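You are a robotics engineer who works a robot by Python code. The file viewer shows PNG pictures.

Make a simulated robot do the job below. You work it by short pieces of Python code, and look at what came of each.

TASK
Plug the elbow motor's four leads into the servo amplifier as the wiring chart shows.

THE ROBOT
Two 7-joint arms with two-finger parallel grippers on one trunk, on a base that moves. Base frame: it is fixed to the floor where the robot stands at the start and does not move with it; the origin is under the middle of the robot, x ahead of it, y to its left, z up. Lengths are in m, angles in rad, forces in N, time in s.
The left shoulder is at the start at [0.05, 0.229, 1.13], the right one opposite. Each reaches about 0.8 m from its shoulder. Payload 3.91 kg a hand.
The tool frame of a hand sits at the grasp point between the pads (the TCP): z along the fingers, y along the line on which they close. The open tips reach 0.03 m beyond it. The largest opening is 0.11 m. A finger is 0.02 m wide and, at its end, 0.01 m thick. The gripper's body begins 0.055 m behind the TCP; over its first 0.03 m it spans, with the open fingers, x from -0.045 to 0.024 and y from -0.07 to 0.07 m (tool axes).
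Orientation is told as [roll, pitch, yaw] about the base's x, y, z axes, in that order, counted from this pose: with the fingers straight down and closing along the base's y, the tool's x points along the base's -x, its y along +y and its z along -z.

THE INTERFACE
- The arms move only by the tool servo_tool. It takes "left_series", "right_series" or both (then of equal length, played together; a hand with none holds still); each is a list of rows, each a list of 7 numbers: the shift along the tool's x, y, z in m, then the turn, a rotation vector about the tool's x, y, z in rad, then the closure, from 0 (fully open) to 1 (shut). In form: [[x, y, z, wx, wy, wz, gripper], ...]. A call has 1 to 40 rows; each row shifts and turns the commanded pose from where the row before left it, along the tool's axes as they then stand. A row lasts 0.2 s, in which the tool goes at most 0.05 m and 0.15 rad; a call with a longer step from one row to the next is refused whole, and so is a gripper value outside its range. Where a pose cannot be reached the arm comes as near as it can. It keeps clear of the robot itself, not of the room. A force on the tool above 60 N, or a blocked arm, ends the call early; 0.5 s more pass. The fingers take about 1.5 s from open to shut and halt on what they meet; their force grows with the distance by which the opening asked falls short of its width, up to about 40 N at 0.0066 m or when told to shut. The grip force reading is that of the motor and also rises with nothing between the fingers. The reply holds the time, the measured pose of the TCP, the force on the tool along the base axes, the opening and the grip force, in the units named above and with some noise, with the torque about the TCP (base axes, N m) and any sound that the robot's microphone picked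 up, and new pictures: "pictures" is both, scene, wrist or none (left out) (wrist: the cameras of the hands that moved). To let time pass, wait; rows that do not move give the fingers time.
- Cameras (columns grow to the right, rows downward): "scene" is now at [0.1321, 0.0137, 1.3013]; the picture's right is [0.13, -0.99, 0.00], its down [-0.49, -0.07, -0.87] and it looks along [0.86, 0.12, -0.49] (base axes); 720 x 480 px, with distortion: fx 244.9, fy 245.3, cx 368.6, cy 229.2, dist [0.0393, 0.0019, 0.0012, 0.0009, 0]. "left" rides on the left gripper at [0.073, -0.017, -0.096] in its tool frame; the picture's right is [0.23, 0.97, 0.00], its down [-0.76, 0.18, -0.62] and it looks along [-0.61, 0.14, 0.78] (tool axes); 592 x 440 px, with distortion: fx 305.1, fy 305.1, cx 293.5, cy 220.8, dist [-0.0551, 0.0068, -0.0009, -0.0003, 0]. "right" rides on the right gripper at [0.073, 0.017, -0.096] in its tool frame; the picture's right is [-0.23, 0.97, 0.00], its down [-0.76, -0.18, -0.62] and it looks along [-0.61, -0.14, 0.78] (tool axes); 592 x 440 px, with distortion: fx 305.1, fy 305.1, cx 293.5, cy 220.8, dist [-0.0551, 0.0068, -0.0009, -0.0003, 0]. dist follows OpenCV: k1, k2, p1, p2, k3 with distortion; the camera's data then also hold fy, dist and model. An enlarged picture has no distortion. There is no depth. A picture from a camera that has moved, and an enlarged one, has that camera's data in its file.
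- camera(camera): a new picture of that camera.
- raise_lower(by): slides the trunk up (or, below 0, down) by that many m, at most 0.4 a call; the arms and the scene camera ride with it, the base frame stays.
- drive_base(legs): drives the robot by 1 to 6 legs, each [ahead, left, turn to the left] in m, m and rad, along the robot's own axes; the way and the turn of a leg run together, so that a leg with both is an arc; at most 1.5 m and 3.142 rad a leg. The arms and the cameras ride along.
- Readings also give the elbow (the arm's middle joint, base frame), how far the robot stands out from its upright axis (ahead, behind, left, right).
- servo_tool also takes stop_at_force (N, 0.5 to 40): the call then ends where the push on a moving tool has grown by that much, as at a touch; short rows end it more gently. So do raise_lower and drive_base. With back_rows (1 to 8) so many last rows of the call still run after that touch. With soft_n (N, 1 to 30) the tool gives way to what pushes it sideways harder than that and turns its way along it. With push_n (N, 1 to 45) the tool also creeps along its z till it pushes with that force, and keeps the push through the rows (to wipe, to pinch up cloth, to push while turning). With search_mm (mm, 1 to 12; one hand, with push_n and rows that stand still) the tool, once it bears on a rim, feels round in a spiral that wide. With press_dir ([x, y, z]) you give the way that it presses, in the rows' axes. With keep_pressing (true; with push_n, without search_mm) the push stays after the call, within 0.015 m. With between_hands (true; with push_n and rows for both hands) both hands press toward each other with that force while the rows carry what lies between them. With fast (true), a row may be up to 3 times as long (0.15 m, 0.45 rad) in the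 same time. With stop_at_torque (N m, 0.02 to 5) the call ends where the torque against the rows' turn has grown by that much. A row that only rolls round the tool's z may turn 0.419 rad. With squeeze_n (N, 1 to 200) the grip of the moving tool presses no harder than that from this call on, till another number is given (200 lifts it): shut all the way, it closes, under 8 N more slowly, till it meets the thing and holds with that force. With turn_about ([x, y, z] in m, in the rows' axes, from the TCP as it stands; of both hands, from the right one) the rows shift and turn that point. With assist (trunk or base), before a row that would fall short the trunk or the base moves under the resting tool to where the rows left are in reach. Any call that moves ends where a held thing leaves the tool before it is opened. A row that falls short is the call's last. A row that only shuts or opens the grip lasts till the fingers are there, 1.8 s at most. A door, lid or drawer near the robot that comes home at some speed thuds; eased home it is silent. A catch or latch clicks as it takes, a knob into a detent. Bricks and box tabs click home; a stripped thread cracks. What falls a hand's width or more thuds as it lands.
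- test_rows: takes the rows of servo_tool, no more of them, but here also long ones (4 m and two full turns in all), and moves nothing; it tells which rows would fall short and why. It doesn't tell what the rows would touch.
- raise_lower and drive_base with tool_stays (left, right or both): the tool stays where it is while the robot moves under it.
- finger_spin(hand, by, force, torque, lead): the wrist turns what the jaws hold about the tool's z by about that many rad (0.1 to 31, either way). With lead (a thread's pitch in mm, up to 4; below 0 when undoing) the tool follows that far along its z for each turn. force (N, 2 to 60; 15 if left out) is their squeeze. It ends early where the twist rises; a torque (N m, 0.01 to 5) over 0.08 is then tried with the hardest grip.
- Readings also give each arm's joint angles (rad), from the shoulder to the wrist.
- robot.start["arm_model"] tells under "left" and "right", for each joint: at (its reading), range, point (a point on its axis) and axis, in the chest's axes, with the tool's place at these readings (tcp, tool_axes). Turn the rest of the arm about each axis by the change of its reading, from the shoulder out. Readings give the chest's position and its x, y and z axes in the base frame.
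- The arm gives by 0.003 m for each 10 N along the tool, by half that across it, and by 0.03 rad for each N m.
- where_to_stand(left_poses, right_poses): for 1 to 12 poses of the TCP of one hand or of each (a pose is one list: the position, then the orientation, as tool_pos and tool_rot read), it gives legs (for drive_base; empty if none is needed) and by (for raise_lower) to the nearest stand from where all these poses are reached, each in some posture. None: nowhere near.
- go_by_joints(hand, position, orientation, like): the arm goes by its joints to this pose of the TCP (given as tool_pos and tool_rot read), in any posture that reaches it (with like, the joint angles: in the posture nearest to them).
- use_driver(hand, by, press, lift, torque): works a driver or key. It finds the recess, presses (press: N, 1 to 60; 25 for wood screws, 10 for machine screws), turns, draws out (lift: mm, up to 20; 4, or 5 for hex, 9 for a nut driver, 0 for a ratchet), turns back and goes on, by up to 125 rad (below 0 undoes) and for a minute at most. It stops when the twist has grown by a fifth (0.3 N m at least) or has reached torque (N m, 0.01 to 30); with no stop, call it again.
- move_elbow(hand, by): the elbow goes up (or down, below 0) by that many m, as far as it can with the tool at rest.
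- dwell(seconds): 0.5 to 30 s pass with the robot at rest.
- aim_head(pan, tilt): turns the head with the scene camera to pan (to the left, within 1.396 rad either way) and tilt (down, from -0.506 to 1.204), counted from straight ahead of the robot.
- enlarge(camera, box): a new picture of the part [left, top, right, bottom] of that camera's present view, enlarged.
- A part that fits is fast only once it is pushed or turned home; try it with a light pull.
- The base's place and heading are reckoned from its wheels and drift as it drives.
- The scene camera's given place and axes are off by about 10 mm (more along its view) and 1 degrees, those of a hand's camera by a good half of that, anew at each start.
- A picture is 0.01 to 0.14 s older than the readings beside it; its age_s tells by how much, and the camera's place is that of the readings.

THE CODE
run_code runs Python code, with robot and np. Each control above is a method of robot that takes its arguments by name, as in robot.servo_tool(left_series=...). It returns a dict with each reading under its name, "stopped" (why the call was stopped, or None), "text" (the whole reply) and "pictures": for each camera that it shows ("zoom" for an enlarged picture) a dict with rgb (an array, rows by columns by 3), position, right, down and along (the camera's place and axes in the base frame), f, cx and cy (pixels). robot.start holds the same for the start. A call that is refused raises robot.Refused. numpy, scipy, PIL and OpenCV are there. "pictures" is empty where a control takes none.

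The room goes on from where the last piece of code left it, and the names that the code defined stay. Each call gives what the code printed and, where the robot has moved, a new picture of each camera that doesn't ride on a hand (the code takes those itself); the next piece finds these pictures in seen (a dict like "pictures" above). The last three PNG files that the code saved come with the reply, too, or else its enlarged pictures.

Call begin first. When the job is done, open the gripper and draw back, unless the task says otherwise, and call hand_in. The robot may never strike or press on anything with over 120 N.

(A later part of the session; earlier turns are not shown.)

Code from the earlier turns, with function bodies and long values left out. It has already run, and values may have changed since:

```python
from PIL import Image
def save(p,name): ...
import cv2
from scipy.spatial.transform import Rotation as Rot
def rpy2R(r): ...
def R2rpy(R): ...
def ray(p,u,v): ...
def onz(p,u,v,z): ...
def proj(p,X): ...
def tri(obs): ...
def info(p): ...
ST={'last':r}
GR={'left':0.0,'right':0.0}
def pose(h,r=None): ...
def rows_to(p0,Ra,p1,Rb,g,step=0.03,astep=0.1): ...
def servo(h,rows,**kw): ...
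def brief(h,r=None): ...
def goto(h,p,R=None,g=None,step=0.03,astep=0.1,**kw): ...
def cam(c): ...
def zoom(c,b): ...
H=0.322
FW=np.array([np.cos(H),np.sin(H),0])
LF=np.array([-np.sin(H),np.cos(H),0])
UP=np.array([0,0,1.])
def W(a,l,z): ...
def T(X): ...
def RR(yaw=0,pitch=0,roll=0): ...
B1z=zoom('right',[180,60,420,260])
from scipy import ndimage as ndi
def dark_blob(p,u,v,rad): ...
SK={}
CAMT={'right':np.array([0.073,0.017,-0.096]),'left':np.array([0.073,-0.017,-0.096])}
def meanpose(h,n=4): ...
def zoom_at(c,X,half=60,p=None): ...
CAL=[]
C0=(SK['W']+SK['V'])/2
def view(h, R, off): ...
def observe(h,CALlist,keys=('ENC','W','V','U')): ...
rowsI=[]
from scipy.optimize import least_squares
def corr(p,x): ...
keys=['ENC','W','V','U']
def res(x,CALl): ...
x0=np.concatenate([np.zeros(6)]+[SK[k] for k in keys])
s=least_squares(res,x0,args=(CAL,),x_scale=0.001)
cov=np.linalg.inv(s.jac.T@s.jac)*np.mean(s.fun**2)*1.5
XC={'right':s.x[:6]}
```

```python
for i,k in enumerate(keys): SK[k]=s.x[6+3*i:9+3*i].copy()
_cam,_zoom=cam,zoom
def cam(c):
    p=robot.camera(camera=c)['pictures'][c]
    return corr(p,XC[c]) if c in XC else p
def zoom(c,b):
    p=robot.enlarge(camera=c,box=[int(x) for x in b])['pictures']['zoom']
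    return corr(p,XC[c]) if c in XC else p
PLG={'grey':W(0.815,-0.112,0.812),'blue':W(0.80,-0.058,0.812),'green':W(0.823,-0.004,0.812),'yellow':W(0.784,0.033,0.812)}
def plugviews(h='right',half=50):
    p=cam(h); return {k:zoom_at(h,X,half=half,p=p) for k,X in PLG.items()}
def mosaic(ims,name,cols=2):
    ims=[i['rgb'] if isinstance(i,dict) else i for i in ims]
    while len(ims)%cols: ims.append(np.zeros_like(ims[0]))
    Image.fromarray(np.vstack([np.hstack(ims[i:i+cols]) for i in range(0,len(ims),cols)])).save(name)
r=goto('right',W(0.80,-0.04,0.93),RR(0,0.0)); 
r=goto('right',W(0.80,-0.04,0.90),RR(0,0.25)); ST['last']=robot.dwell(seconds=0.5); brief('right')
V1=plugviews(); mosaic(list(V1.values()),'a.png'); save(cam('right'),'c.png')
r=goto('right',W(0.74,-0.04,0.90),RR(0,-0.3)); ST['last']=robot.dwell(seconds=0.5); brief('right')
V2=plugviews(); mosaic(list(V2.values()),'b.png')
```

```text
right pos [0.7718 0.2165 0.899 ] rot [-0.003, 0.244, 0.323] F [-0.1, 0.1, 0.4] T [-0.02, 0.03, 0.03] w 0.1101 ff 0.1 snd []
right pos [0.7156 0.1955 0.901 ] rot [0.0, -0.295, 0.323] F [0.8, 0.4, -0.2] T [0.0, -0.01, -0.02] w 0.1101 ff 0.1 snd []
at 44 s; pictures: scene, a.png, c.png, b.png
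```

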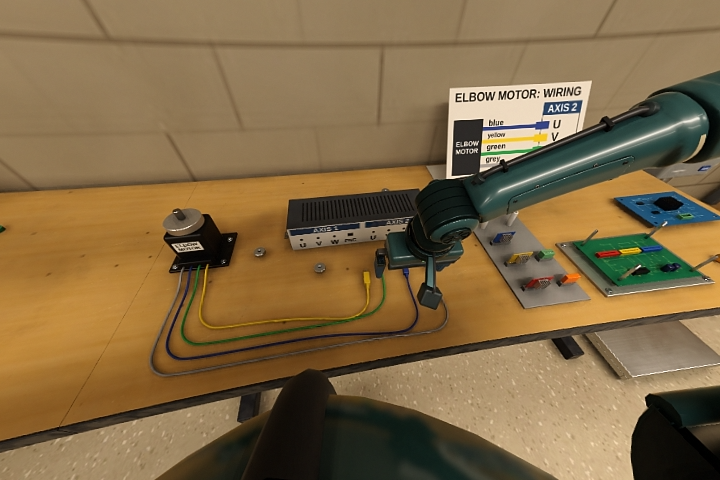

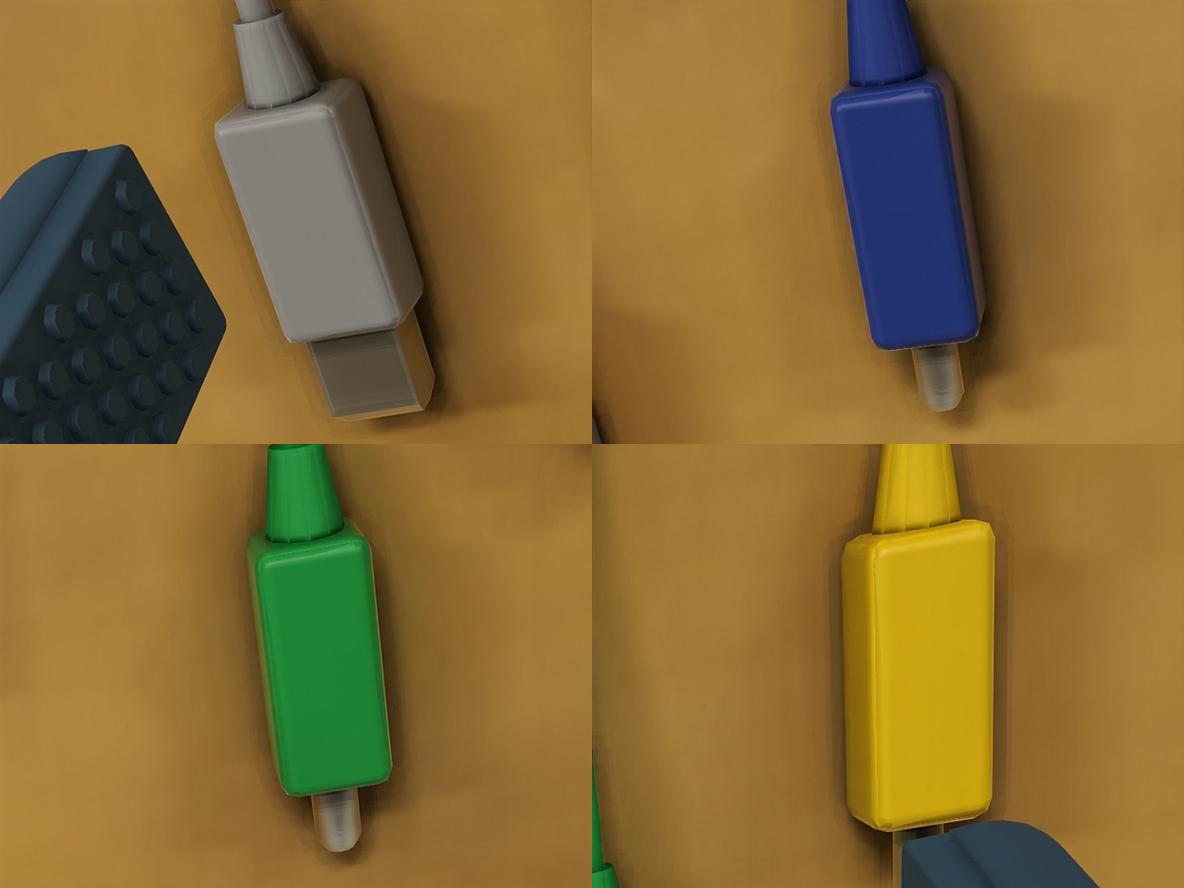

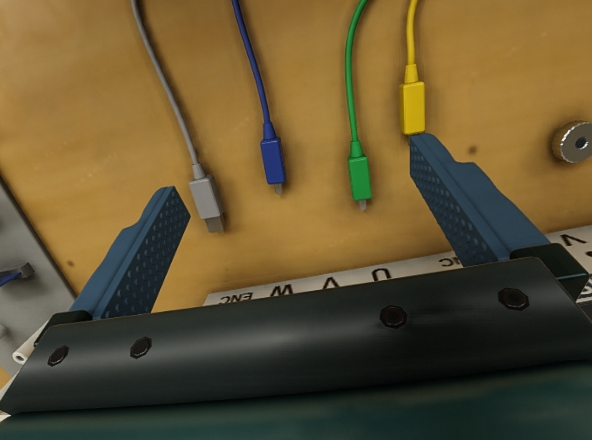

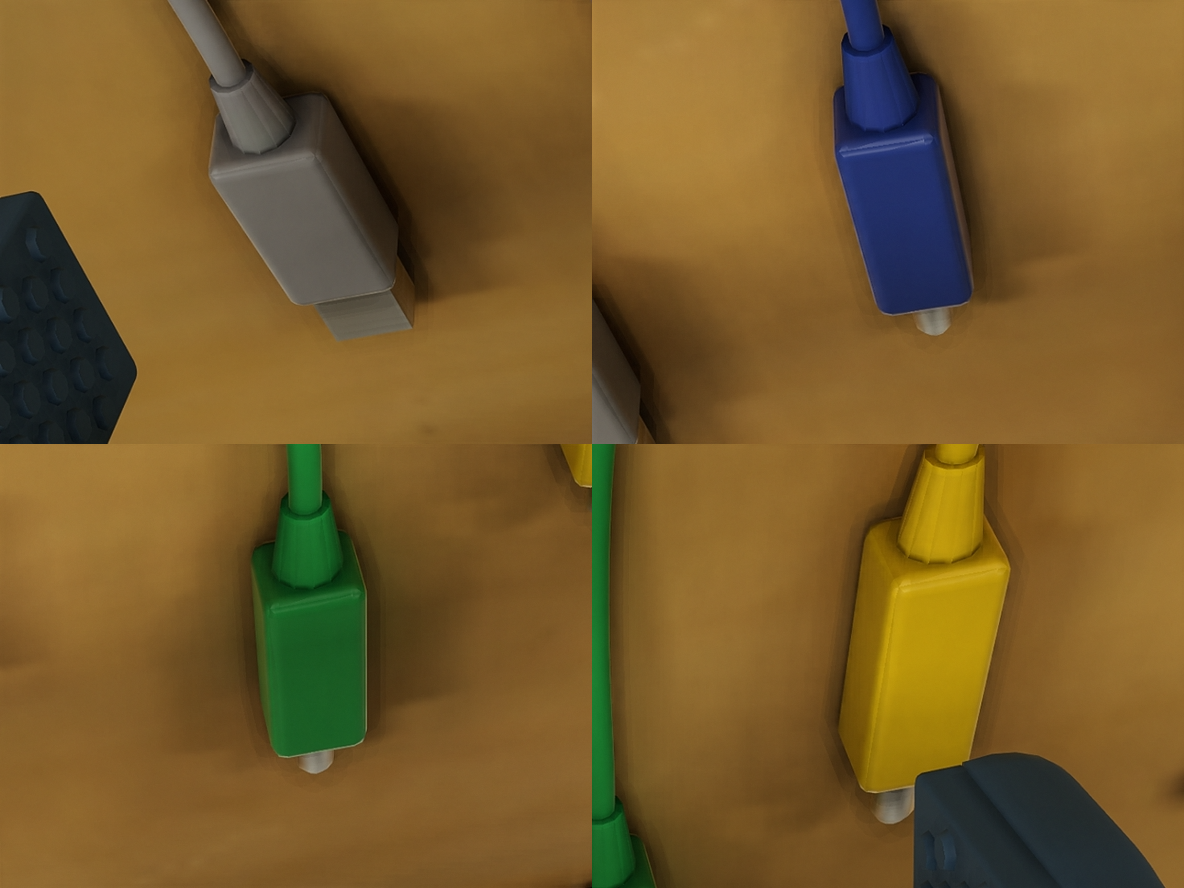

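```python
OFF={'grey':(0,0),'blue':(592,0),'green':(0,444),'yellow':(592,444)}
C={'grey':{'rl':((218,130),(212,172)),'rr':((328,115),(318,155)),'fl':((290,340),(298,303)),'fr':((398,323),(393,288)),'tl':((331,416),(337,340)),'tr':((420,404),(412,327))},
'blue':{'rl':((834,103),(838,152)),'rr':((938,90),(934,141)),'fl':((875,347),(881,314)),'fr':((977,333),(970,301)),'tip':((944,408),(935,330))},
'green':{'rl':((259,560),(271,607)),'rr':((368,541),(364,593)),'fl':((286,794),(277,755)),'fr':((390,777),(364,741)),'tip':((340,849),(316,768))},
'yellow':{'rl':((879,547),(897,584)),'rr':((992,532),(1006,569)),'fl':((874,826),(867,790))}}
for k,d in C.items():
    for n,(a,b) in d.items():
        X,e=tri([(V1[k],a[0]-OFF[k][0],a[1]-OFF[k][1]),(V2[k],b[0]-OFF[k][0],b[1]-OFF[k][1])]); print(k,n,T(X),e)
HA=0.339
r=goto('right',W(0.80,-0.175,0.89),RR(0,0),g=0.0)
r=servo('right',[[0,0,0,0,0,0,1.0]]); brief('right')
r=goto('right',W(0.80,-0.175,0.855),RR(0,0)); brief('right')
save(cam('right'),'a.png')
r=servo('right',[[0,0,0.001,0,0,0,1.0]]*30,stop_at_force=3); brief('right'); print(r['text'])
```

```text
grey rl [ 0.8014 -0.1178  0.8124] [0.00034, 0.00034]
grey rr [ 0.8024 -0.1037  0.8125] [5e-05, 5e-05]
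grey fl [ 0.8289 -0.1182  0.8136] [0.00022, 0.00022]
grey fr [ 0.8293 -0.1038  0.8141] [0.00028, 0.00028]
grey tl [ 0.8409 -0.1175  0.8119] [0.00018, 0.00018]
grey tr [ 0.8417 -0.1059  0.8116] [0.00034, 0.00034]
blue rl [ 0.7853 -0.0606  0.8134] [0.00033, 0.00033]
blue rr [ 0.7863 -0.0491  0.814 ] [0.00041, 0.00041]
blue fl [ 0.8131 -0.0633  0.8141] [0.00022, 0.00022]
blue fr [ 0.8138 -0.0513  0.8143] [0.00033, 0.00033]
blue tip [ 0.8237 -0.0583  0.809 ] [0.00031, 0.00031]
green rl [ 0.8089 -0.0064  0.8137] [0.00019, 0.00019]
green rr [0.8092 0.0052 0.8144] [3e-05, 3e-05]
green fl [ 0.8369 -0.0077  0.8142] [0.0001, 0.0001]
green fr [0.8371 0.0042 0.8146] [2e-05, 2e-05]
green tip [ 0.8473 -0.002   0.8093] [0.00014, 0.00014]
yellow rl [0.7714 0.0328 0.813 ] [8e-05, 8e-05]
yellow rr [0.7725 0.0441 0.8132] [0.0001, 0.0001]
yellow fl [0.7991 0.0305 0.8141] [0.00052, 0.00052]
right pos [0.8148 0.0885 0.8875] rot [0.001, 0.0, 0.323] F [0.5, 0.8, 0.0] T [-0.01, 0.0, 0.02] w 0.0 ff 26.7 snd []
right pos [0.8131 0.0858 0.8568] rot [0.001, 0.0, 0.323] F [0.0, -0.4, 0.4] T [0.01, 0.0, -0.01] w 0.0 ff 26.6 snd []
STOPPED: stopped in row 29 (right hand): the force on the tool changed by as much as was asked; the commanded pose now lies on the row's line, as far along as the tool got
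right pos [0.8134 0.0847 0.8308] rot [0.001, 0.0, 0.323] F [-0.4, 0.4, 1.2] T [0.04, -0.01, 0.03] w 0.0 ff 26.9 snd []
time_s: 54.3
left_tool_pos: [0.4395, 0.698, 1.1156]
left_tool_rot: [-0.001, 0.0, 0.325]
left_ft_force: [0.1, -0.3, -0.5]
left_torque: [0.0, -0.02, 0.02]
left_grip_width: 0.1099
left_finger_force: 0.0
left_joint angles: [0.583, 1.805, -0.093, 2.054, 1.997, -1.904, 0.476]
left_elbow: [0.1596, 0.7222, 1.2003]
right_tool_pos: [0.8134, 0.0847, 0.8308]
right_tool_rot: [0.001, 0.0, 0.323]
right_ft_force: [-0.4, 0.4, 1.2]
right_torque: [0.04, -0.01, 0.03]
right_grip_width: 0.0
right_finger_force: 26.9
right_joint angles: [1.742, 0.923, -2.161, 1.794, 1.576, -1.108, 0.84]
right_elbow: [0.6886, -0.1533, 1.1553]
right joints allow a turn about the tool's z of: [2.094, -3.84]
trunk travel left (down, up): [-0.352, 0.151]
robot x, y, heading: [0.3035, 0.2102, 0.325]
stands out: [0.492, 0.295, 0.598, 0.539]
chest position: [0.3043, 0.2102, 1.1306]
chest axes: [[0.9476, 0.3196, 0.0001], [-0.3196, 0.9476, 0.0], [-0.0001, 0.0, 1.0]]
head pan, tilt: [-0.148, 0.801]
stopped in row 29 (right hand): the force on the tool changed by as much as was asked; the commanded pose now lies on the row's line, as far along as the tool got
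at 54 s; pictures: scene, a.png
```

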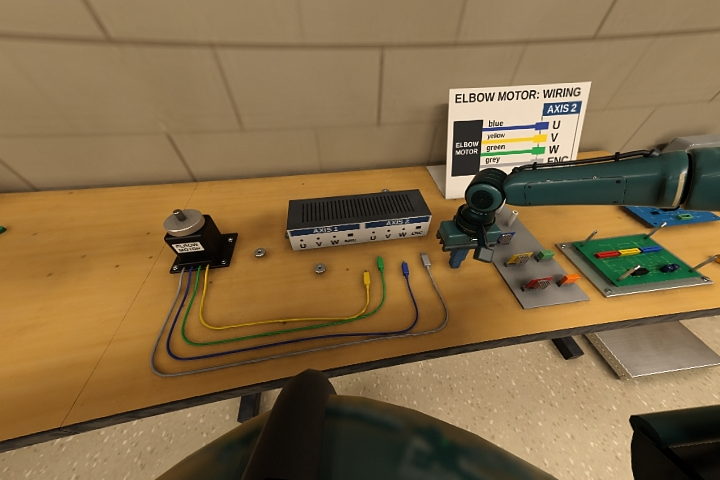

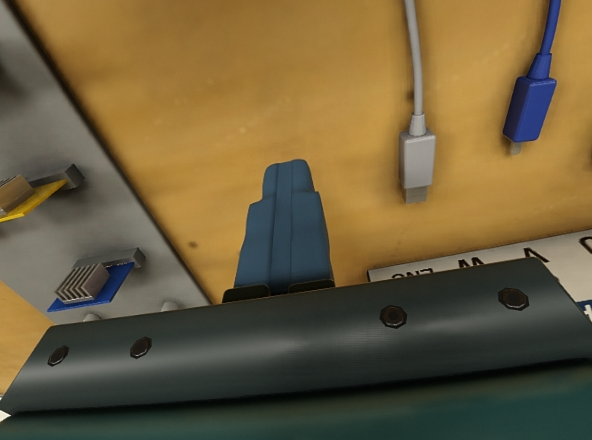

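```python
ZT=0.802
r=goto('right',W(0.80,-0.175,0.95),RR(0,0)); 
r=goto('right',W(0.78,-0.22,1.0),RR(0,0),g=0.7); 
def topview(p,a0=0.56,a1=1.0,l0=-0.22,l1=0.45,z=0.804,res=0.0006,name=None):
    A,L=np.meshgrid(np.arange(a1,a0,-res),np.arange(l1,l0,-res),indexing='ij')
    X=A[...,None]*FW+L[...,None]*LF+z*UP
    uv=proj(p,X.reshape(-1,3)).reshape(A.shape+(2,)).astype(np.float32)
    im=cv2.remap(p['rgb'],uv[...,0],uv[...,1],cv2.INTER_CUBIC)
    for a in np.arange(np.ceil(a0*20)/20,a1,0.05):
        y=int((a1-a)/res); cv2.line(im,(0,y),(12,y),(255,255,255),1); cv2.putText(im,'%.2f'%a,(14,y+4),0,0.4,(255,255,255),1)
    for l in np.arange(np.ceil(l0*20)/20,l1,0.05):
        x=int((l1-l)/res); cv2.line(im,(x,0),(x,12),(255,255,255),1); cv2.putText(im,'%.2f'%l,(x-14,24),0,0.4,(255,255,255),1)
    if name: Image.fromarray(im).save(name)
    return im
SZ=zoom('scene',[135,175,475,400]); save(SZ,'b.png')
topview(SZ,name='a.png');
```

```text
at 57 s; pictures: scene, b.png, a.png
```

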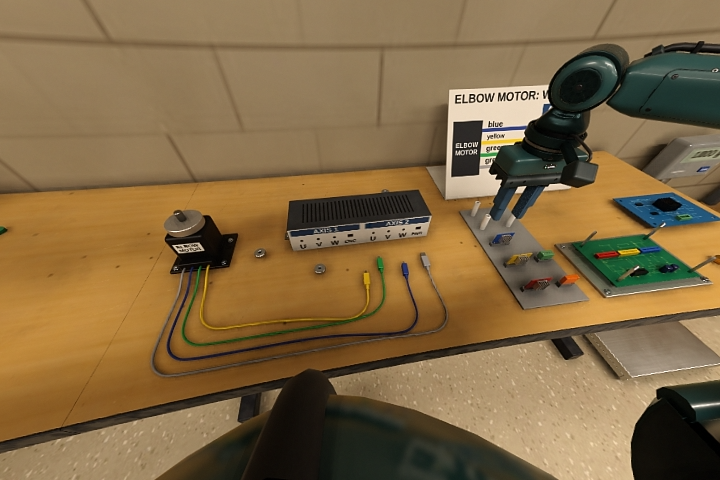

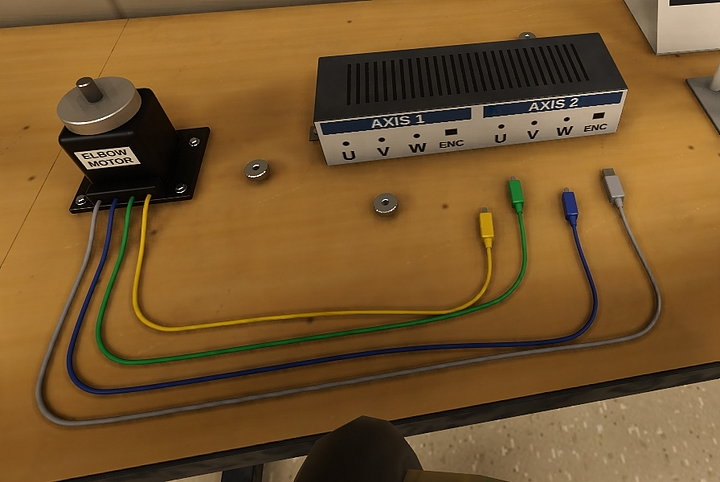

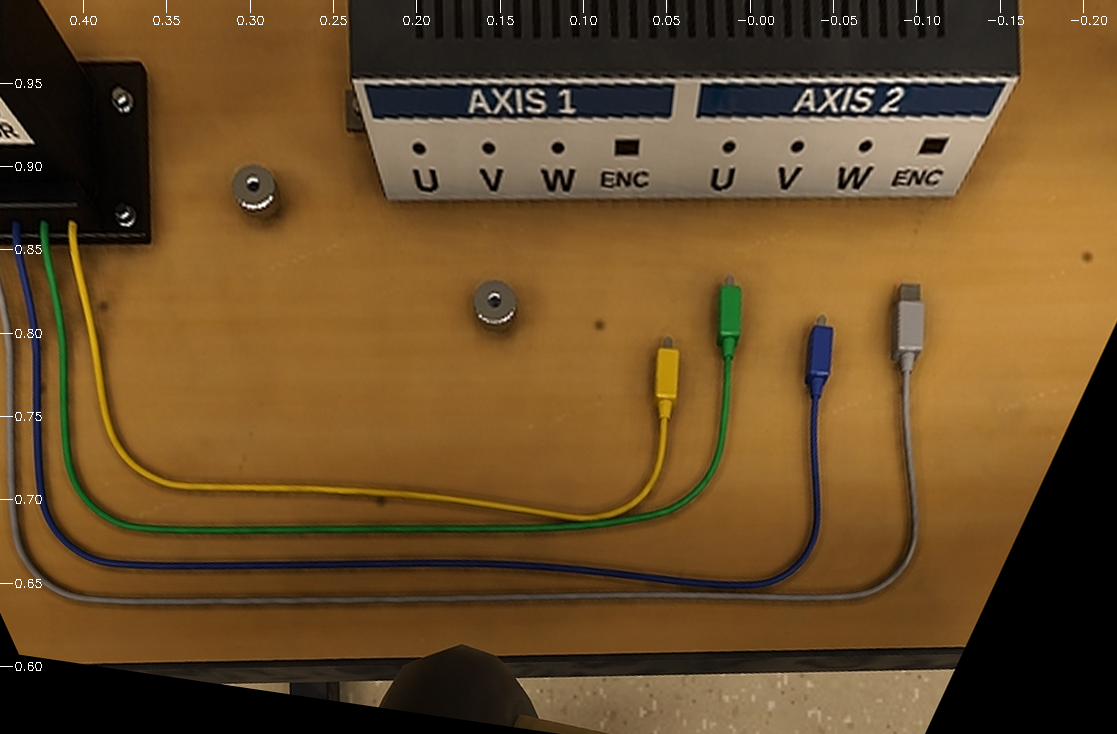

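```python
def err(h,p,R):
    p0,Ra=pose(h); return np.array(p)-p0, Rot.from_matrix(R@Ra.T).as_rotvec()
def fine(h,p,R,tol=0.0003,atol=0.003,n=5,verbose=False,**kw):
    for i in range(n):
        e,w=err(h,p,R)
        if verbose: print(' e',T(e)*1000,T(w))
        if np.linalg.norm(e)<tol and np.linalg.norm(w)<atol: break
        p0,Ra=pose(h); k=1.0 if np.linalg.norm(e)>0.004 else 0.8
        rows=rows_to(p0,Ra,p0+k*e,Rot.from_rotvec(k*w).as_matrix()@Ra,GR[h],0.01,0.05)
        r=servo(h,rows+[[0,0,0,0,0,0,GR[h]]]*2,**kw)
        if r['stopped']: break
    e,w=err(h,p,R); print('fine: err mm',(T(e)*1000).round(2),'rad',T(w).round(4),'it',i)
def clos(w): return float(1-w/0.11)
DA=0.0185
Pg=W(0.8155-0.003,-0.1109,0.8325); Rg=RR(-0.008,0)
r=goto('right',Pg+[0,0,0.06],Rg,g=clos(0.034))
r=goto('right',Pg+[0,0,0.016],Rg); fine('right',Pg+[0,0,0.016],Rg,verbose=True); brief('right')
p=cam('right'); save(p,'a.png'); z=zoom('right',[215,90,375,230]); save(z,'b.png')
```

```text
e [-1.0001 -0.9028 -2.2   ] [ 0.001 -0.003 -0.   ]
 e [-0.1775  0.9311 -0.2   ] [-0.003  0.004 -0.001]
 e [-0.6205 -0.0807 -0.7   ] [-0.003  0.004 -0.001]
 e [-0.2723  0.9628  1.8   ] [-0.002  0.004 -0.002]
 e [ 0.6758 -1.2511 -0.7   ] [ 0.003 -0.004 -0.   ]
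fine: err mm [0.33 0.55 0.6 ] rad [ 0.003 -0.008 -0.004] it 4
right pos [0.8057 0.1513 0.8479] rot [-0.003, 0.008, 0.318] F [-0.1, 0.2, -0.5] T [0.04, 0.01, 0.01] w 0.034 ff 0.0 snd []
at 63 s; pictures: scene, a.png, b.png
```

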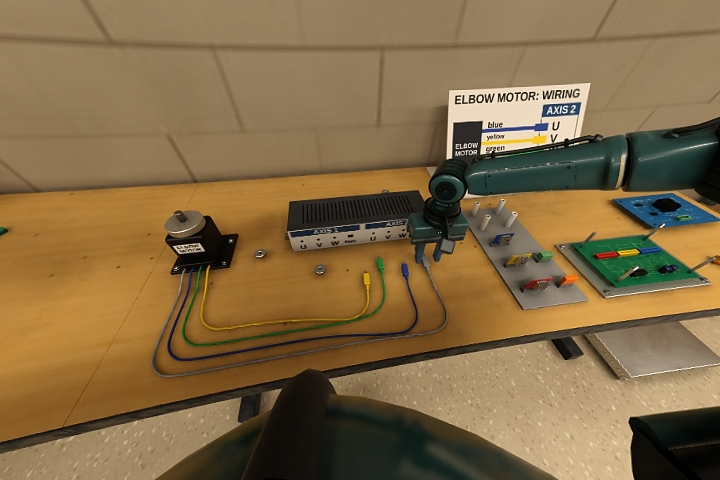

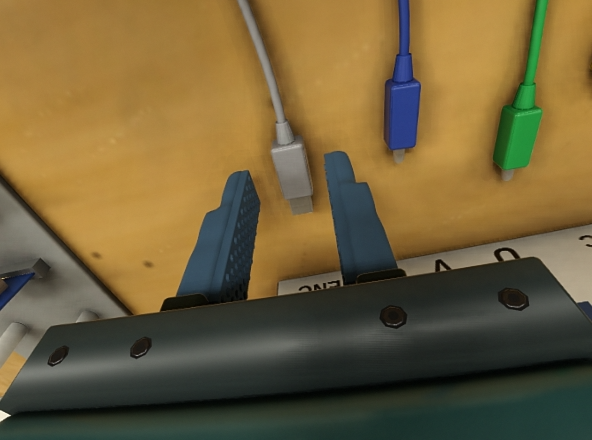

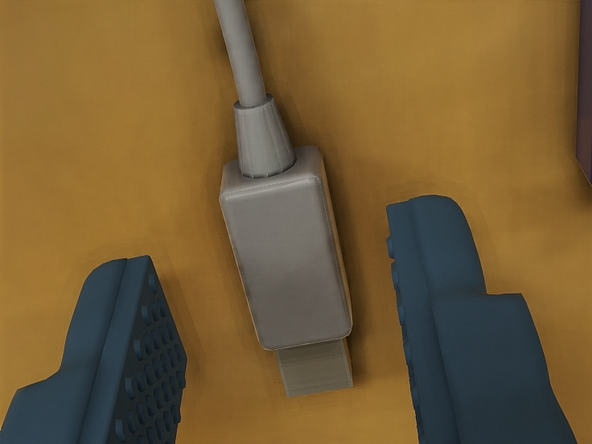

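```python
def shift_of(a,b,box):
    x0,y0,x1,y1=box
    ga=cv2.cvtColor(a['rgb'],cv2.COLOR_RGB2GRAY).astype(np.float32); gb=cv2.cvtColor(b['rgb'],cv2.COLOR_RGB2GRAY).astype(np.float32)
    m=cv2.matchTemplate(gb,ga[y0:y1,x0:x1],cv2.TM_CCOEFF_NORMED); _,s_,_,loc=cv2.minMaxLoc(m)
    return np.array([loc[0]-x0,loc[1]-y0]),s_
z0=zoom('right',[215,90,375,230]); Xp=W(0.815,-0.111,0.814); uv0=proj(z0,Xp)[0]; p00=pose('right')[0]
print('mm per px',1000*np.linalg.norm(Xp-z0['position'])/z0['f'])
g=GR['right']
for d in [(0,0,0),(0,0,0),(0,0.0005,0),(0,0.0005,0),(0,0.0005,0),(0,0.0005,0),(0,-0.0005,0),(0,-0.0005,0),(0,-0.0005,0),(0,-0.0005,0),(0,0,-0.001),(0,0,0.001),(0,0,0)]:
    r=servo('right',[list(d)+[0,0,0,g]]+[[0,0,0,0,0,0,g]]*2)
    z=zoom('right',[215,90,375,230])
    print(d,(T(pose('right')[0]-p00)*1000).round(1),r['right_tool_rot'],'pred',(proj(z,Xp)[0]-uv0).round(1),'seen',shift_of(z0,z,(215,100,360,350))[0],r['chest position'])
```

```text
mm per px 0.15980751613906594
(0, 0, 0) [0.  0.1 0.1] [-0.003, 0.008, 0.318] pred [-0.5  0.4] seen [0 0] [0.3034, 0.2083, 1.1349]
(0, 0, 0) [0.  0.1 0.1] [-0.003, 0.008, 0.318] pred [-0.5 -0.2] seen [0 0] [0.3034, 0.2083, 1.1349]
(0, 0.0005, 0) [0.  0.  0.1] [-0.003, 0.008, 0.318] pred [ 0.2 -0.1] seen [0 0] [0.3034, 0.2083, 1.1349]
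(0, 0.0005, 0) [2.2 0.6 0. ] [-0.003, 0.008, 0.318] pred [-13.2  -3.2] seen [-6  0] [0.3034, 0.2083, 1.1349]
(0, 0.0005, 0) [ 0.4  2.1 -0.1] [-0.003, 0.008, 0.318] pred [-19.4   7.5] seen [-12   7] [0.3034, 0.2083, 1.1349]
(0, 0.0005, 0) [ 0.9  2.1 -0.1] [-0.003, 0.008, 0.318] pred [-20.6   4.9] seen [-14   4] [0.3034, 0.2083, 1.1349]
(0, -0.0005, 0) [ 1.5  1.4 -0.2] [-0.003, 0.008, 0.318] pred [-19.3   4.9] seen [-12   3] [0.3034, 0.2083, 1.1349]
(0, -0.0005, 0) [ 1.5  1.4 -0.2] [-0.003, 0.008, 0.318] pred [-20.2  13.7] seen [-12   3] [0.3034, 0.2083, 1.1349]
(0, -0.0005, 0) [ 0.9  1.3 -0.4] [-0.003, 0.008, 0.318] pred [-14.1   4.5] seen [-6  3] [0.3034, 0.2083, 1.1349]
(0, -0.0005, 0) [ 0.9  1.3 -0.4] [-0.003, 0.008, 0.318] pred [-14.    3.9] seen [-6  3] [0.3034, 0.2083, 1.1349]
(0, 0, -0.001) [0.7 0.8 0.1] [-0.003, 0.008, 0.318] pred [-11.    2.6] seen [-3  1] [0.3034, 0.2083, 1.1349]
(0, 0, 0.001) [ 0.7  0.8 -0.1] [-0.003, 0.008, 0.318] pred [-10.8   2.9] seen [-3  2] [0.3034, 0.2083, 1.1349]
(0, 0, 0) [0.7 0.9 0. ] [-0.003, 0.008, 0.318] pred [-11.5   2.8] seen [-3  2] [0.3034, 0.2083, 1.1349]
at 72 s; pictures: scene, 156_zoom.png, 158_zoom.png, 160_zoom.png
```

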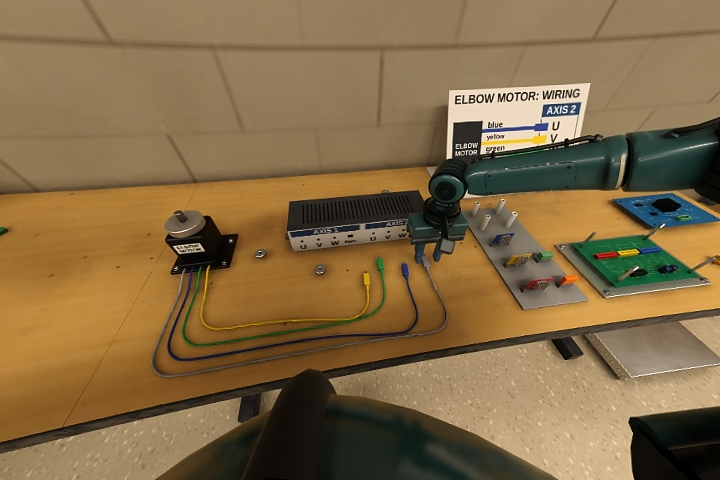

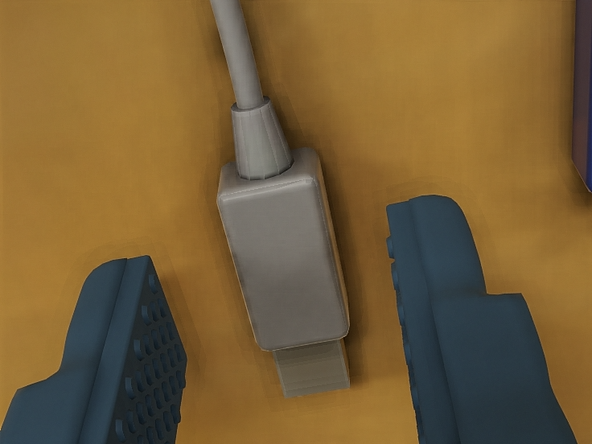

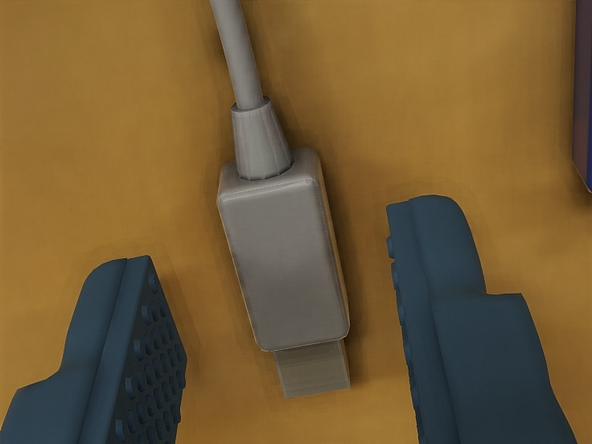

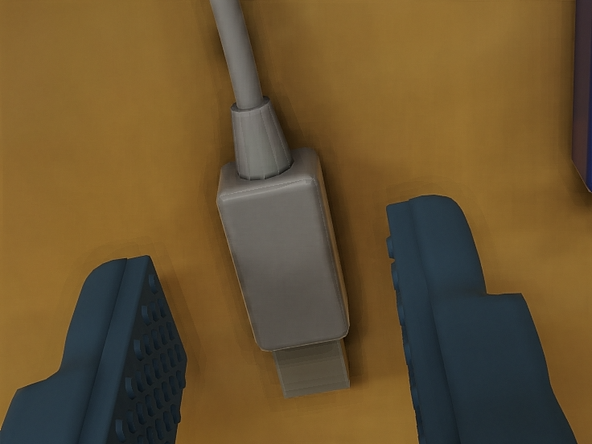

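```python
def rel(h,d,w=(0,0,0),g=None,n=None,still=2,**kw):
    # d in (fw,lf,up) world; w rotvec in (fw,lf,up)
    p0,Ra=pose(h); g=GR[h] if g is None else g
    Rb=Rot.from_rotvec(W(*w)).as_matrix()@Ra
    step=0.02 if n is None else max(np.linalg.norm(d)/n*1.0001,1e-6)
    rows=rows_to(p0,Ra,p0+W(*d),Rb,g,step,0.06)
    return servo(h,rows+[[0,0,0,0,0,0,g]]*still,**kw)
r=rel('right',(0,0,-0.0150),w=(0,-0.004,0),n=10,stop_at_force=4); brief('right'); print(T(pose('right')[0]))
z=zoom('right',[215,110,375,250]); save(z,'a.png')
r=servo('right',[[0,0,0,0,0,0,1.0]],squeeze_n=10); brief('right')
r=servo('right',[[0,0,0,0,0,0,1.0]]*4,squeeze_n=200); brief('right'); print(T(pose('right')[0]))
z=zoom('right',[215,110,375,250]); save(z,'b.png'); G0=(z,pose('right'))
```

```text
right pos [0.8059 0.1521 0.832 ] rot [0.005, -0.003, 0.317] F [0.1, 0.6, 0.5] T [0.0, 0.01, -0.05] w 0.034 ff 0.1 snd []
[ 0.8126 -0.1108  0.832 ]
right pos [0.8059 0.1521 0.8321] rot [0.005, -0.003, 0.317] F [0.0, 0.1, 0.1] T [0.02, 0.02, 0.01] w 0.0155 ff 8.1 snd []
right pos [0.8059 0.1521 0.8321] rot [0.005, -0.003, 0.317] F [-0.7, -0.1, 0.3] T [0.0, -0.02, -0.02] w 0.0147 ff 39.8 snd []
[ 0.8126 -0.1108  0.8321]
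at 77 s; pictures: scene, a.png, b.png
```

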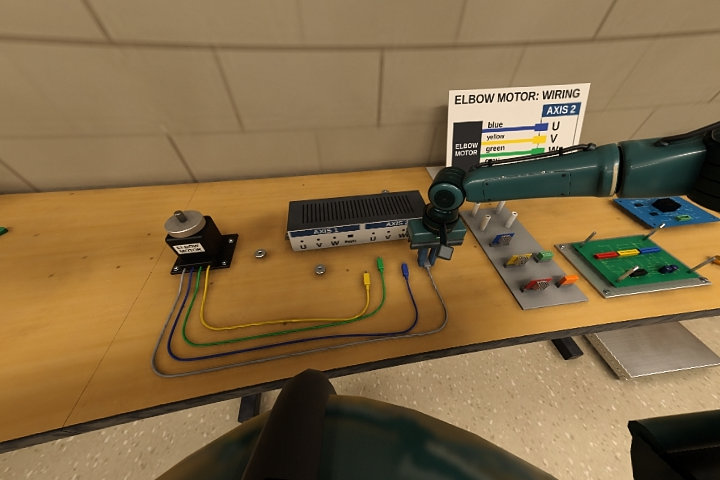

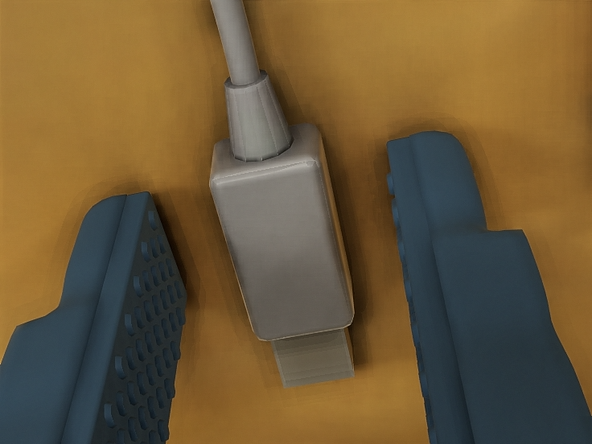

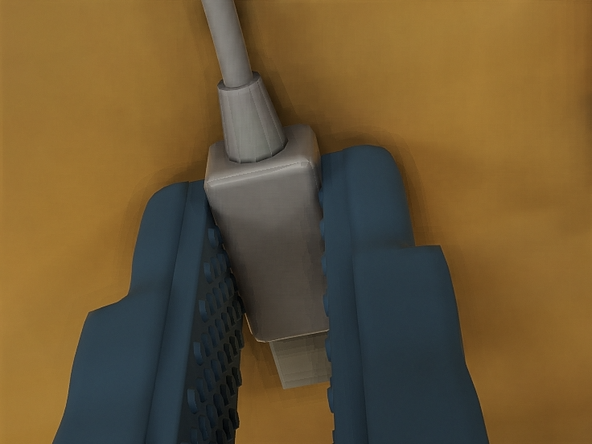

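```python
FA=np.array([np.cos(H+DA),np.sin(H+DA),0]); LA=np.array([-np.sin(H+DA),np.cos(H+DA),0])
RA=RR(DA,0)
r=rel('right',(0,0,0.03)); brief('right')
Ppre=SK['ENC']-FA*(0.0287+0.012)+UP*0.0236
r=goto('right',Ppre,RA,step=0.012); fine('right',Ppre,RA,tol=0.0009,atol=0.006,n=3); brief('right')
save(zoom('right',[215,130,375,270]),'a.png')
tgt=W(0.895,-0.055,0.838)
def look_left(campos,tgt,uv=(293,175)):
    pl=robot.camera(camera='left')['pictures']['left']; P,R=pose('left')
    o,d=ray(pl,*uv); dt=R.T@d
    want=(tgt-campos)/np.linalg.norm(tgt-campos)
    s=least_squares(lambda x:RR(x[0],x[1])@dt-want,[-1.2,-0.6])
    Rn=RR(*s.x); return campos-Rn@CAMT['left'],Rn,s.x
PLf,RLf,x=look_left(W(0.77,0.27,0.895),tgt); print(T(PLf),x)
for q in [(0.01,0.065,0.03),(0.01,-0.065,0.03),(0.1,0.02,-0.08),(0.1,-0.05,-0.12),(-0.045,0.07,-0.055),(-0.045,-0.07,-0.055),(0,0,-0.19)]: print(T(PLf+RLf@np.array(q)))
p0,Ra=pose('left')
rows=rows_to(p0,Ra,PLf+UP*0.12,RLf,0.0,0.04,0.12); rows2=rows_to(PLf+UP*0.12,RLf,PLf,RLf,0.0,0.04,0.12)
print(robot.test_rows(left_series=rows+rows2)['text'])
```

```text
right pos [0.8061 0.1542 0.8634] rot [0.005, -0.003, 0.317] F [-0.5, 0.4, -0.7] T [0.02, 0.0, -0.01] w 0.0147 ff 39.9 snd []
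fine: err mm [-1.26  0.48  1.6 ] rad [-0.003   0.0019 -0.0005] it 2
right pos [0.8516 0.1636 0.86  ] rot [0.003, -0.002, 0.341] F [0.4, 0.8, 0.9] T [-0.01, 0.03, 0.03] w 0.0146 ff 39.7 snd []
[0.8166 0.1575 0.8918] [-1.3185 -0.8942]
[0.8838 0.1571 0.8652]
[0.7579 0.1247 0.8652]
[0.8047 0.2835 0.8639]
[0.7292 0.2963 0.889 ]
[0.8807 0.1892 0.9613]
[0.7451 0.1543 0.9613]
[0.7796 0.301  1.0108]
left hand would fall short: row 16 (row 16: joint 1, 5 at its end (1 is at the shoulder); short by 0.04 m and 0.0 rad; another posture of the arm reaches the last pose; with assist the robot looks for a place from which the rows are in reach)
at 81 s; pictures: scene, a.png
```

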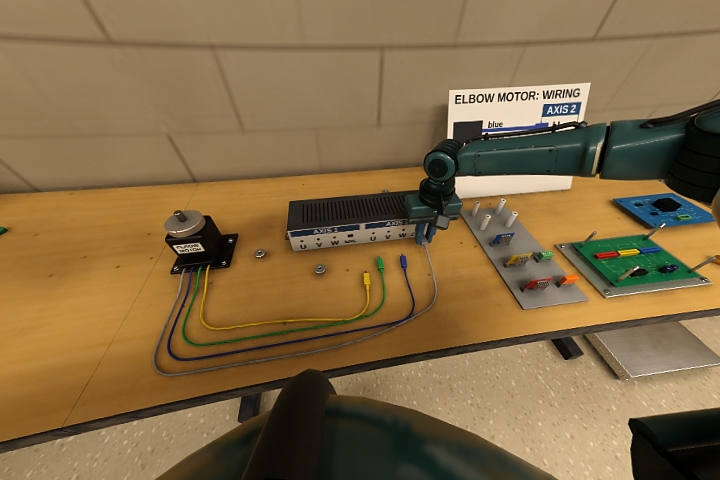

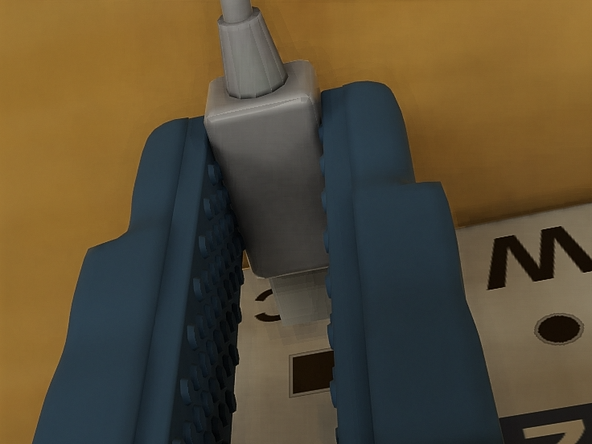

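```python
for cp,uv in [((0.77,0.24,0.90),(293,175)),((0.77,0.24,0.90),(293,230)),((0.77,0.22,0.90),(130,130)),((0.77,0.22,0.90),(130,180)),((0.75,0.22,0.90),(100,160)),((0.75,0.22,0.90),(200,230))]:
    PLf,RLf,x=look_left(W(*cp),tgt,uv)
    p0,Ra=pose('left')
    rows=rows_to(p0,Ra,PLf+UP*0.12,RLf,0.0,0.04,0.12); rows2=rows_to(PLf+UP*0.12,RLf,PLf,RLf,0.0,0.04,0.12)
    print(cp,uv,T(PLf),x,len(rows),robot.test_rows(left_series=rows+rows2)['text'][:200])
```

```text
(0.77, 0.24, 0.9) (293, 175) [0.8202 0.1292 0.8933] [-1.2855 -0.8652] 13 left hand would fall short: row 15, 16 (row 15: joint 1, 2 at its end (1 is at the shoulder); short by 0.011 m and 0.0 rad; another posture of the arm reaches the last pose; with assist the robot look
(0.77, 0.24, 0.9) (293, 230) [0.8156 0.1306 0.872 ] [-1.3194 -0.6867] 13 left hand would fall short: row 14, 15, 16 (row 14: joint 1, 2 at its end (1 is at the shoulder); short by 0.01 m and 0.0 rad; another posture of the arm reaches the last pose; with assist the robot l
(0.77, 0.22, 0.9) (130, 130) [0.8697 0.1503 0.8947] [-0.7503 -0.8763] 12 left hand would fall short: row 14, 15 (row 14: joint 1, 2 at its end (1 is at the shoulder); short by 0.026 m and 0.0 rad; another posture of the arm reaches the last pose; with assist the robot look
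(0.77, 0.22, 0.9) (130, 180) [0.8669 0.1499 0.8768] [-0.7688 -0.727 ] 12 left hand would fall short: row 13, 14, 15 (row 13: joint 1, 2 at its end (1 is at the shoulder); short by 0.019 m and 0.0 rad; another posture of the arm reaches the last pose; with assist the robot 
(0.75, 0.22, 0.9) (100, 160) [0.8566 0.1639 0.8818] [-0.6264 -0.769 ] 11 left hand would fall short: row 13, 14, 15 (row 13: joint 1, 2 at its end (1 is at the shoulder); short by 0.009 m and 0.0 rad; another posture of the arm reaches the last pose; with assist the robot 
(0.75, 0.22, 0.9) (200, 230) [0.8321 0.137  0.8653] [-0.9368 -0.6292] 12 left hand would fall short: row 13, 14, 15 (row 13: joint 1, 2 at its end (1 is at the shoulder); short by 0.03 m and 0.0 rad; another posture of the arm reaches the last pose; with assist the robot l
at 81 s; pictures: scene
```

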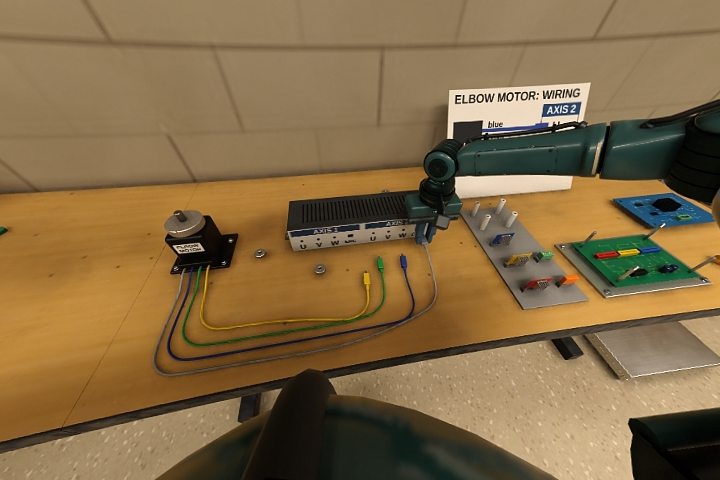

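```python
r=robot.go_by_joints(hand='left',position=list(W(0.74,0.36,1.10)),orientation=[0,-0.2,H-0.6],like=[2.0,0.9,-1.96,1.6,1.9,-1.5,0.5]); ST['last']=r; print(r['text'])
for cp,uv in [((0.77,0.26,0.90),(293,175)),((0.77,0.24,0.90),(293,230)),((0.77,0.22,0.90),(130,180))]:
    PLf,RLf,x=look_left(W(*cp),tgt,uv)
    p0,Ra=pose('left')
    rows=rows_to(p0,Ra,PLf+UP*0.12,RLf,0.0,0.04,0.12); rows2=rows_to(PLf+UP*0.12,RLf,PLf,RLf,0.0,0.04,0.12)
    print(cp,uv,T(PLf),x,len(rows),robot.test_rows(left_series=rows+rows2)['text'][:200])
```

```text
time_s: 84.7
left_tool_pos: [0.5878, 0.5746, 1.1003]
left_tool_rot: [0.002, -0.201, -0.276]
left_ft_force: [0.2, -0.4, -0.2]
left_torque: [0.0, 0.0, 0.0]
left_grip_width: 0.1099
left_finger_force: 0.1
left_joint angles: [1.244, 0.993, -0.67, 2.105, 1.642, -2.014, 0.435]
left_elbow: [0.3643, 0.7381, 1.1075]
right_tool_pos: [0.8516, 0.1632, 0.8601]
right_tool_rot: [0.003, 0.002, 0.34]
right_ft_force: [-1.1, 0.0, -0.3]
right_torque: [-0.03, -0.01, 0.01]
right_grip_width: 0.0146
right_finger_force: 40.1
right_joint angles: [1.669, 0.675, -2.039, 1.545, 1.667, -1.166, 0.813]
right_elbow: [0.7214, -0.0784, 1.1684]
trunk travel left (down, up): [-0.352, 0.151]
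robot x, y, heading: [0.3035, 0.2102, 0.325]
stands out: [0.552, 0.295, 0.555, 0.482]
chest position: [0.3037, 0.2092, 1.1504]
chest axes: [[0.9476, 0.3196, 0.0], [-0.3196, 0.9476, 0.0002], [0.0001, -0.0002, 1.0]]
head pan, tilt: [-0.148, 0.801]
(0.77, 0.26, 0.9) (293, 175) [0.8179 0.1481 0.8948] [-1.3067 -0.8773] 9 every row is in reach
(0.77, 0.24, 0.9) (293, 230) [0.8158 0.1306 0.8723] [-1.3183 -0.6886] 8 every row is in reach
(0.77, 0.22, 0.9) (130, 180) [0.867  0.1501 0.8768] [-0.7674 -0.7274] 7 every row is in reach
at 85 s; pictures: scene
```

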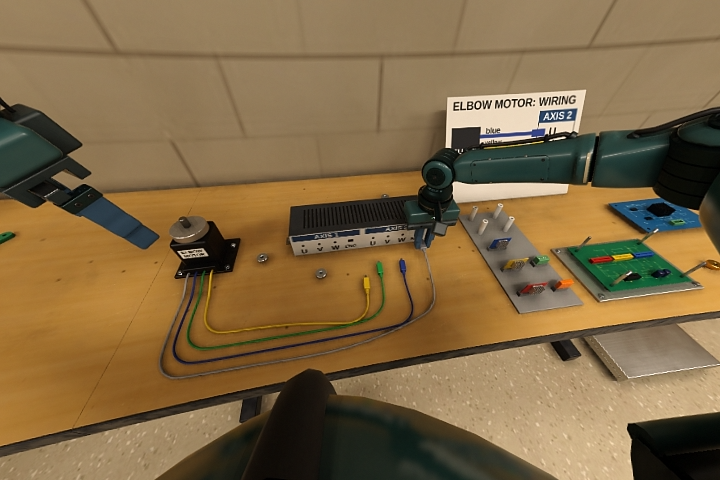

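```python
PLf,RLf,x=look_left(W(0.77,0.26,0.905),tgt,(293,185))
r=goto('left',PLf+UP*0.10,RLf,step=0.03,astep=0.1); print(r['left_elbow'],r['left_joint angles'])
r=goto('left',PLf,RLf,step=0.015,stop_at_force=6); brief('left'); print(T(r['left_elbow']),r['left_joint angles']); brief('right')
pl=cam('left'); save(pl,'a.png')
zl=zoom_at('left',SK['ENC']-FA*0.015,half=49,p=pl); 
def rot180(p): return p['rgb'][::-1,::-1]
Image.fromarray(rot180(zl)).save('b.png')
```

```text
[0.4219, 0.6843, 1.0112] [0.988, 0.675, -0.899, 1.929, 1.45, -1.168, -0.286]
left pos [0.7277 0.3993 0.8952] rot [-0.004, -0.839, -0.995] F [0.2, 0.5, 0.5] T [-0.01, 0.0, 0.0] w 0.1099 ff 0.1 snd []
[0.5925 0.5094 0.9731] [0.798, 0.672, -0.963, 1.847, 1.363, -0.998, -0.456]
right pos [0.8515 0.1632 0.8602] rot [0.004, 0.003, 0.342] F [0.2, 0.8, 1.5] T [0.01, -0.01, 0.0] w 0.0146 ff 40.5 snd []
at 92 s; pictures: scene, a.png, b.png
```

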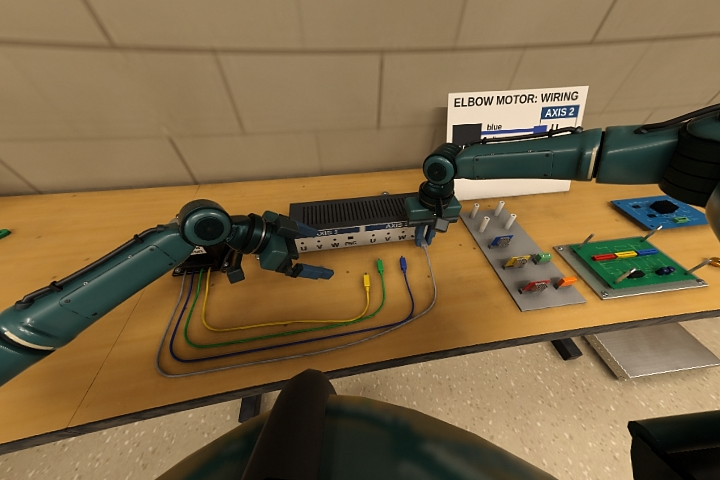

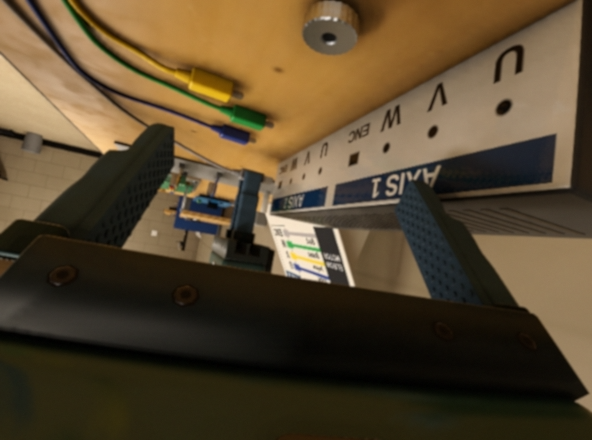

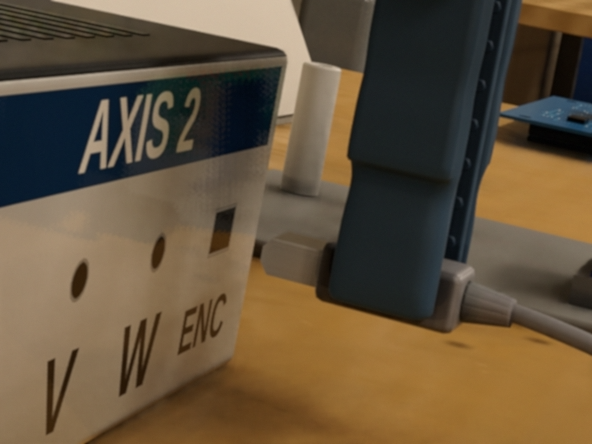

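```python
def shifted(p,X,uv):
    q=dict(p); d=np.array(uv)-proj(p,X)[0]; q['cx']=p['cx']+d[0]; q['cy']=p['cy']+d[1]; return q,d
def crop_up(p,c,hw,hh,k,flip=False,lines=(),pts=()):
    x0,y0=int(c[0]-hw),int(c[1]-hh); x0=int(np.clip(x0,0,p['rgb'].shape[1]-2*hw)); y0=int(np.clip(y0,0,p['rgb'].shape[0]-2*hh))
    im=p['rgb'][y0:y0+2*hh,x0:x0+2*hw].astype(np.float32)
    im=np.clip((im/np.percentile(im,99.5))**0.8*240,0,255).astype(np.uint8)
    im=cv2.resize(im,None,fx=k,fy=k,interpolation=cv2.INTER_CUBIC)
    f=lambda X:[tuple(int(v) for v in np.round(((uv-[x0,y0]+0.5)*k-0.5)*16)) for uv in proj(p,np.array(X))]
    for X,col in lines:
        P=f(X)
        for i in range(len(P)): cv2.line(im,P[i],P[(i+1)%len(P)],col,1,cv2.LINE_AA,4)
    for X,col in pts: cv2.circle(im,f([X])[0],32,col,-1,cv2.LINE_AA,4)
    return np.ascontiguousarray(im[::-1,::-1]) if flip else im
def rect(c,ex,ey,w,h): return [c+ex*w/2*sx+ey*h/2*sy for sx,sy in [(1,1),(1,-1),(-1,-1),(-1,1)]]
def circ(c,ex,ey,d): return [c+d/2*(ex*np.cos(t)+ey*np.sin(t)) for t in np.linspace(0,2*np.pi,24,endpoint=False)]
# socket size from calibration view
zc,u,v=CAL[6][1]['ENC']; zc=corr(zc,XC['right'])
def onface(p,u,v):
    o,d=ray(p,u,v); X=o+d*((SK['V']-o)@FA)/(d@FA); return X
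def facesize(zc,u,v):
    g=zc['rgb'].astype(float).mean(2); lab,n=ndi.label(g<0.5*np.median(g)); yy,xx=np.nonzero(lab==lab[int(v),int(u)])
    Q=np.array([onface(zc,a,b) for a,b in zip(xx[::3],yy[::3])]); return np.ptp(Q@LA),np.ptp(Q[:,2]),np.polyfit(Q@LA,Q[:,2],1)[0]
print('ENC',facesize(zc,u,v)); zc,u,v=CAL[6][1]['V']; print('V',facesize(corr(zc,XC['right']),u,v))
for k in ['ENC','W','V']:
    uv=proj(zl,SK[k])[0]; print(k,uv,591-uv[0],439-uv[1])
print(zl['rgb'].shape)
Image.fromarray(crop_up(zl,(591-300,443-260),150,100,4,flip=True)).save('b.png')
```

```text
ENC (np.float64(0.01314507096882013), np.float64(0.009177232737275665), np.float64(0.006807491081558679))
V (np.float64(0.006646475259636568), np.float64(0.006787193473516084), np.float64(-0.0009915803234639582))
ENC [364.7946 241.6719] 226.20544238524985 197.32812583264996
W [429.8316 223.1753] 161.16837259283972 215.82467584219992
V [510.1306 200.2267] 80.86937863582682 238.77332860363617
(444, 592, 3)
at 92 s; pictures: b.png
```

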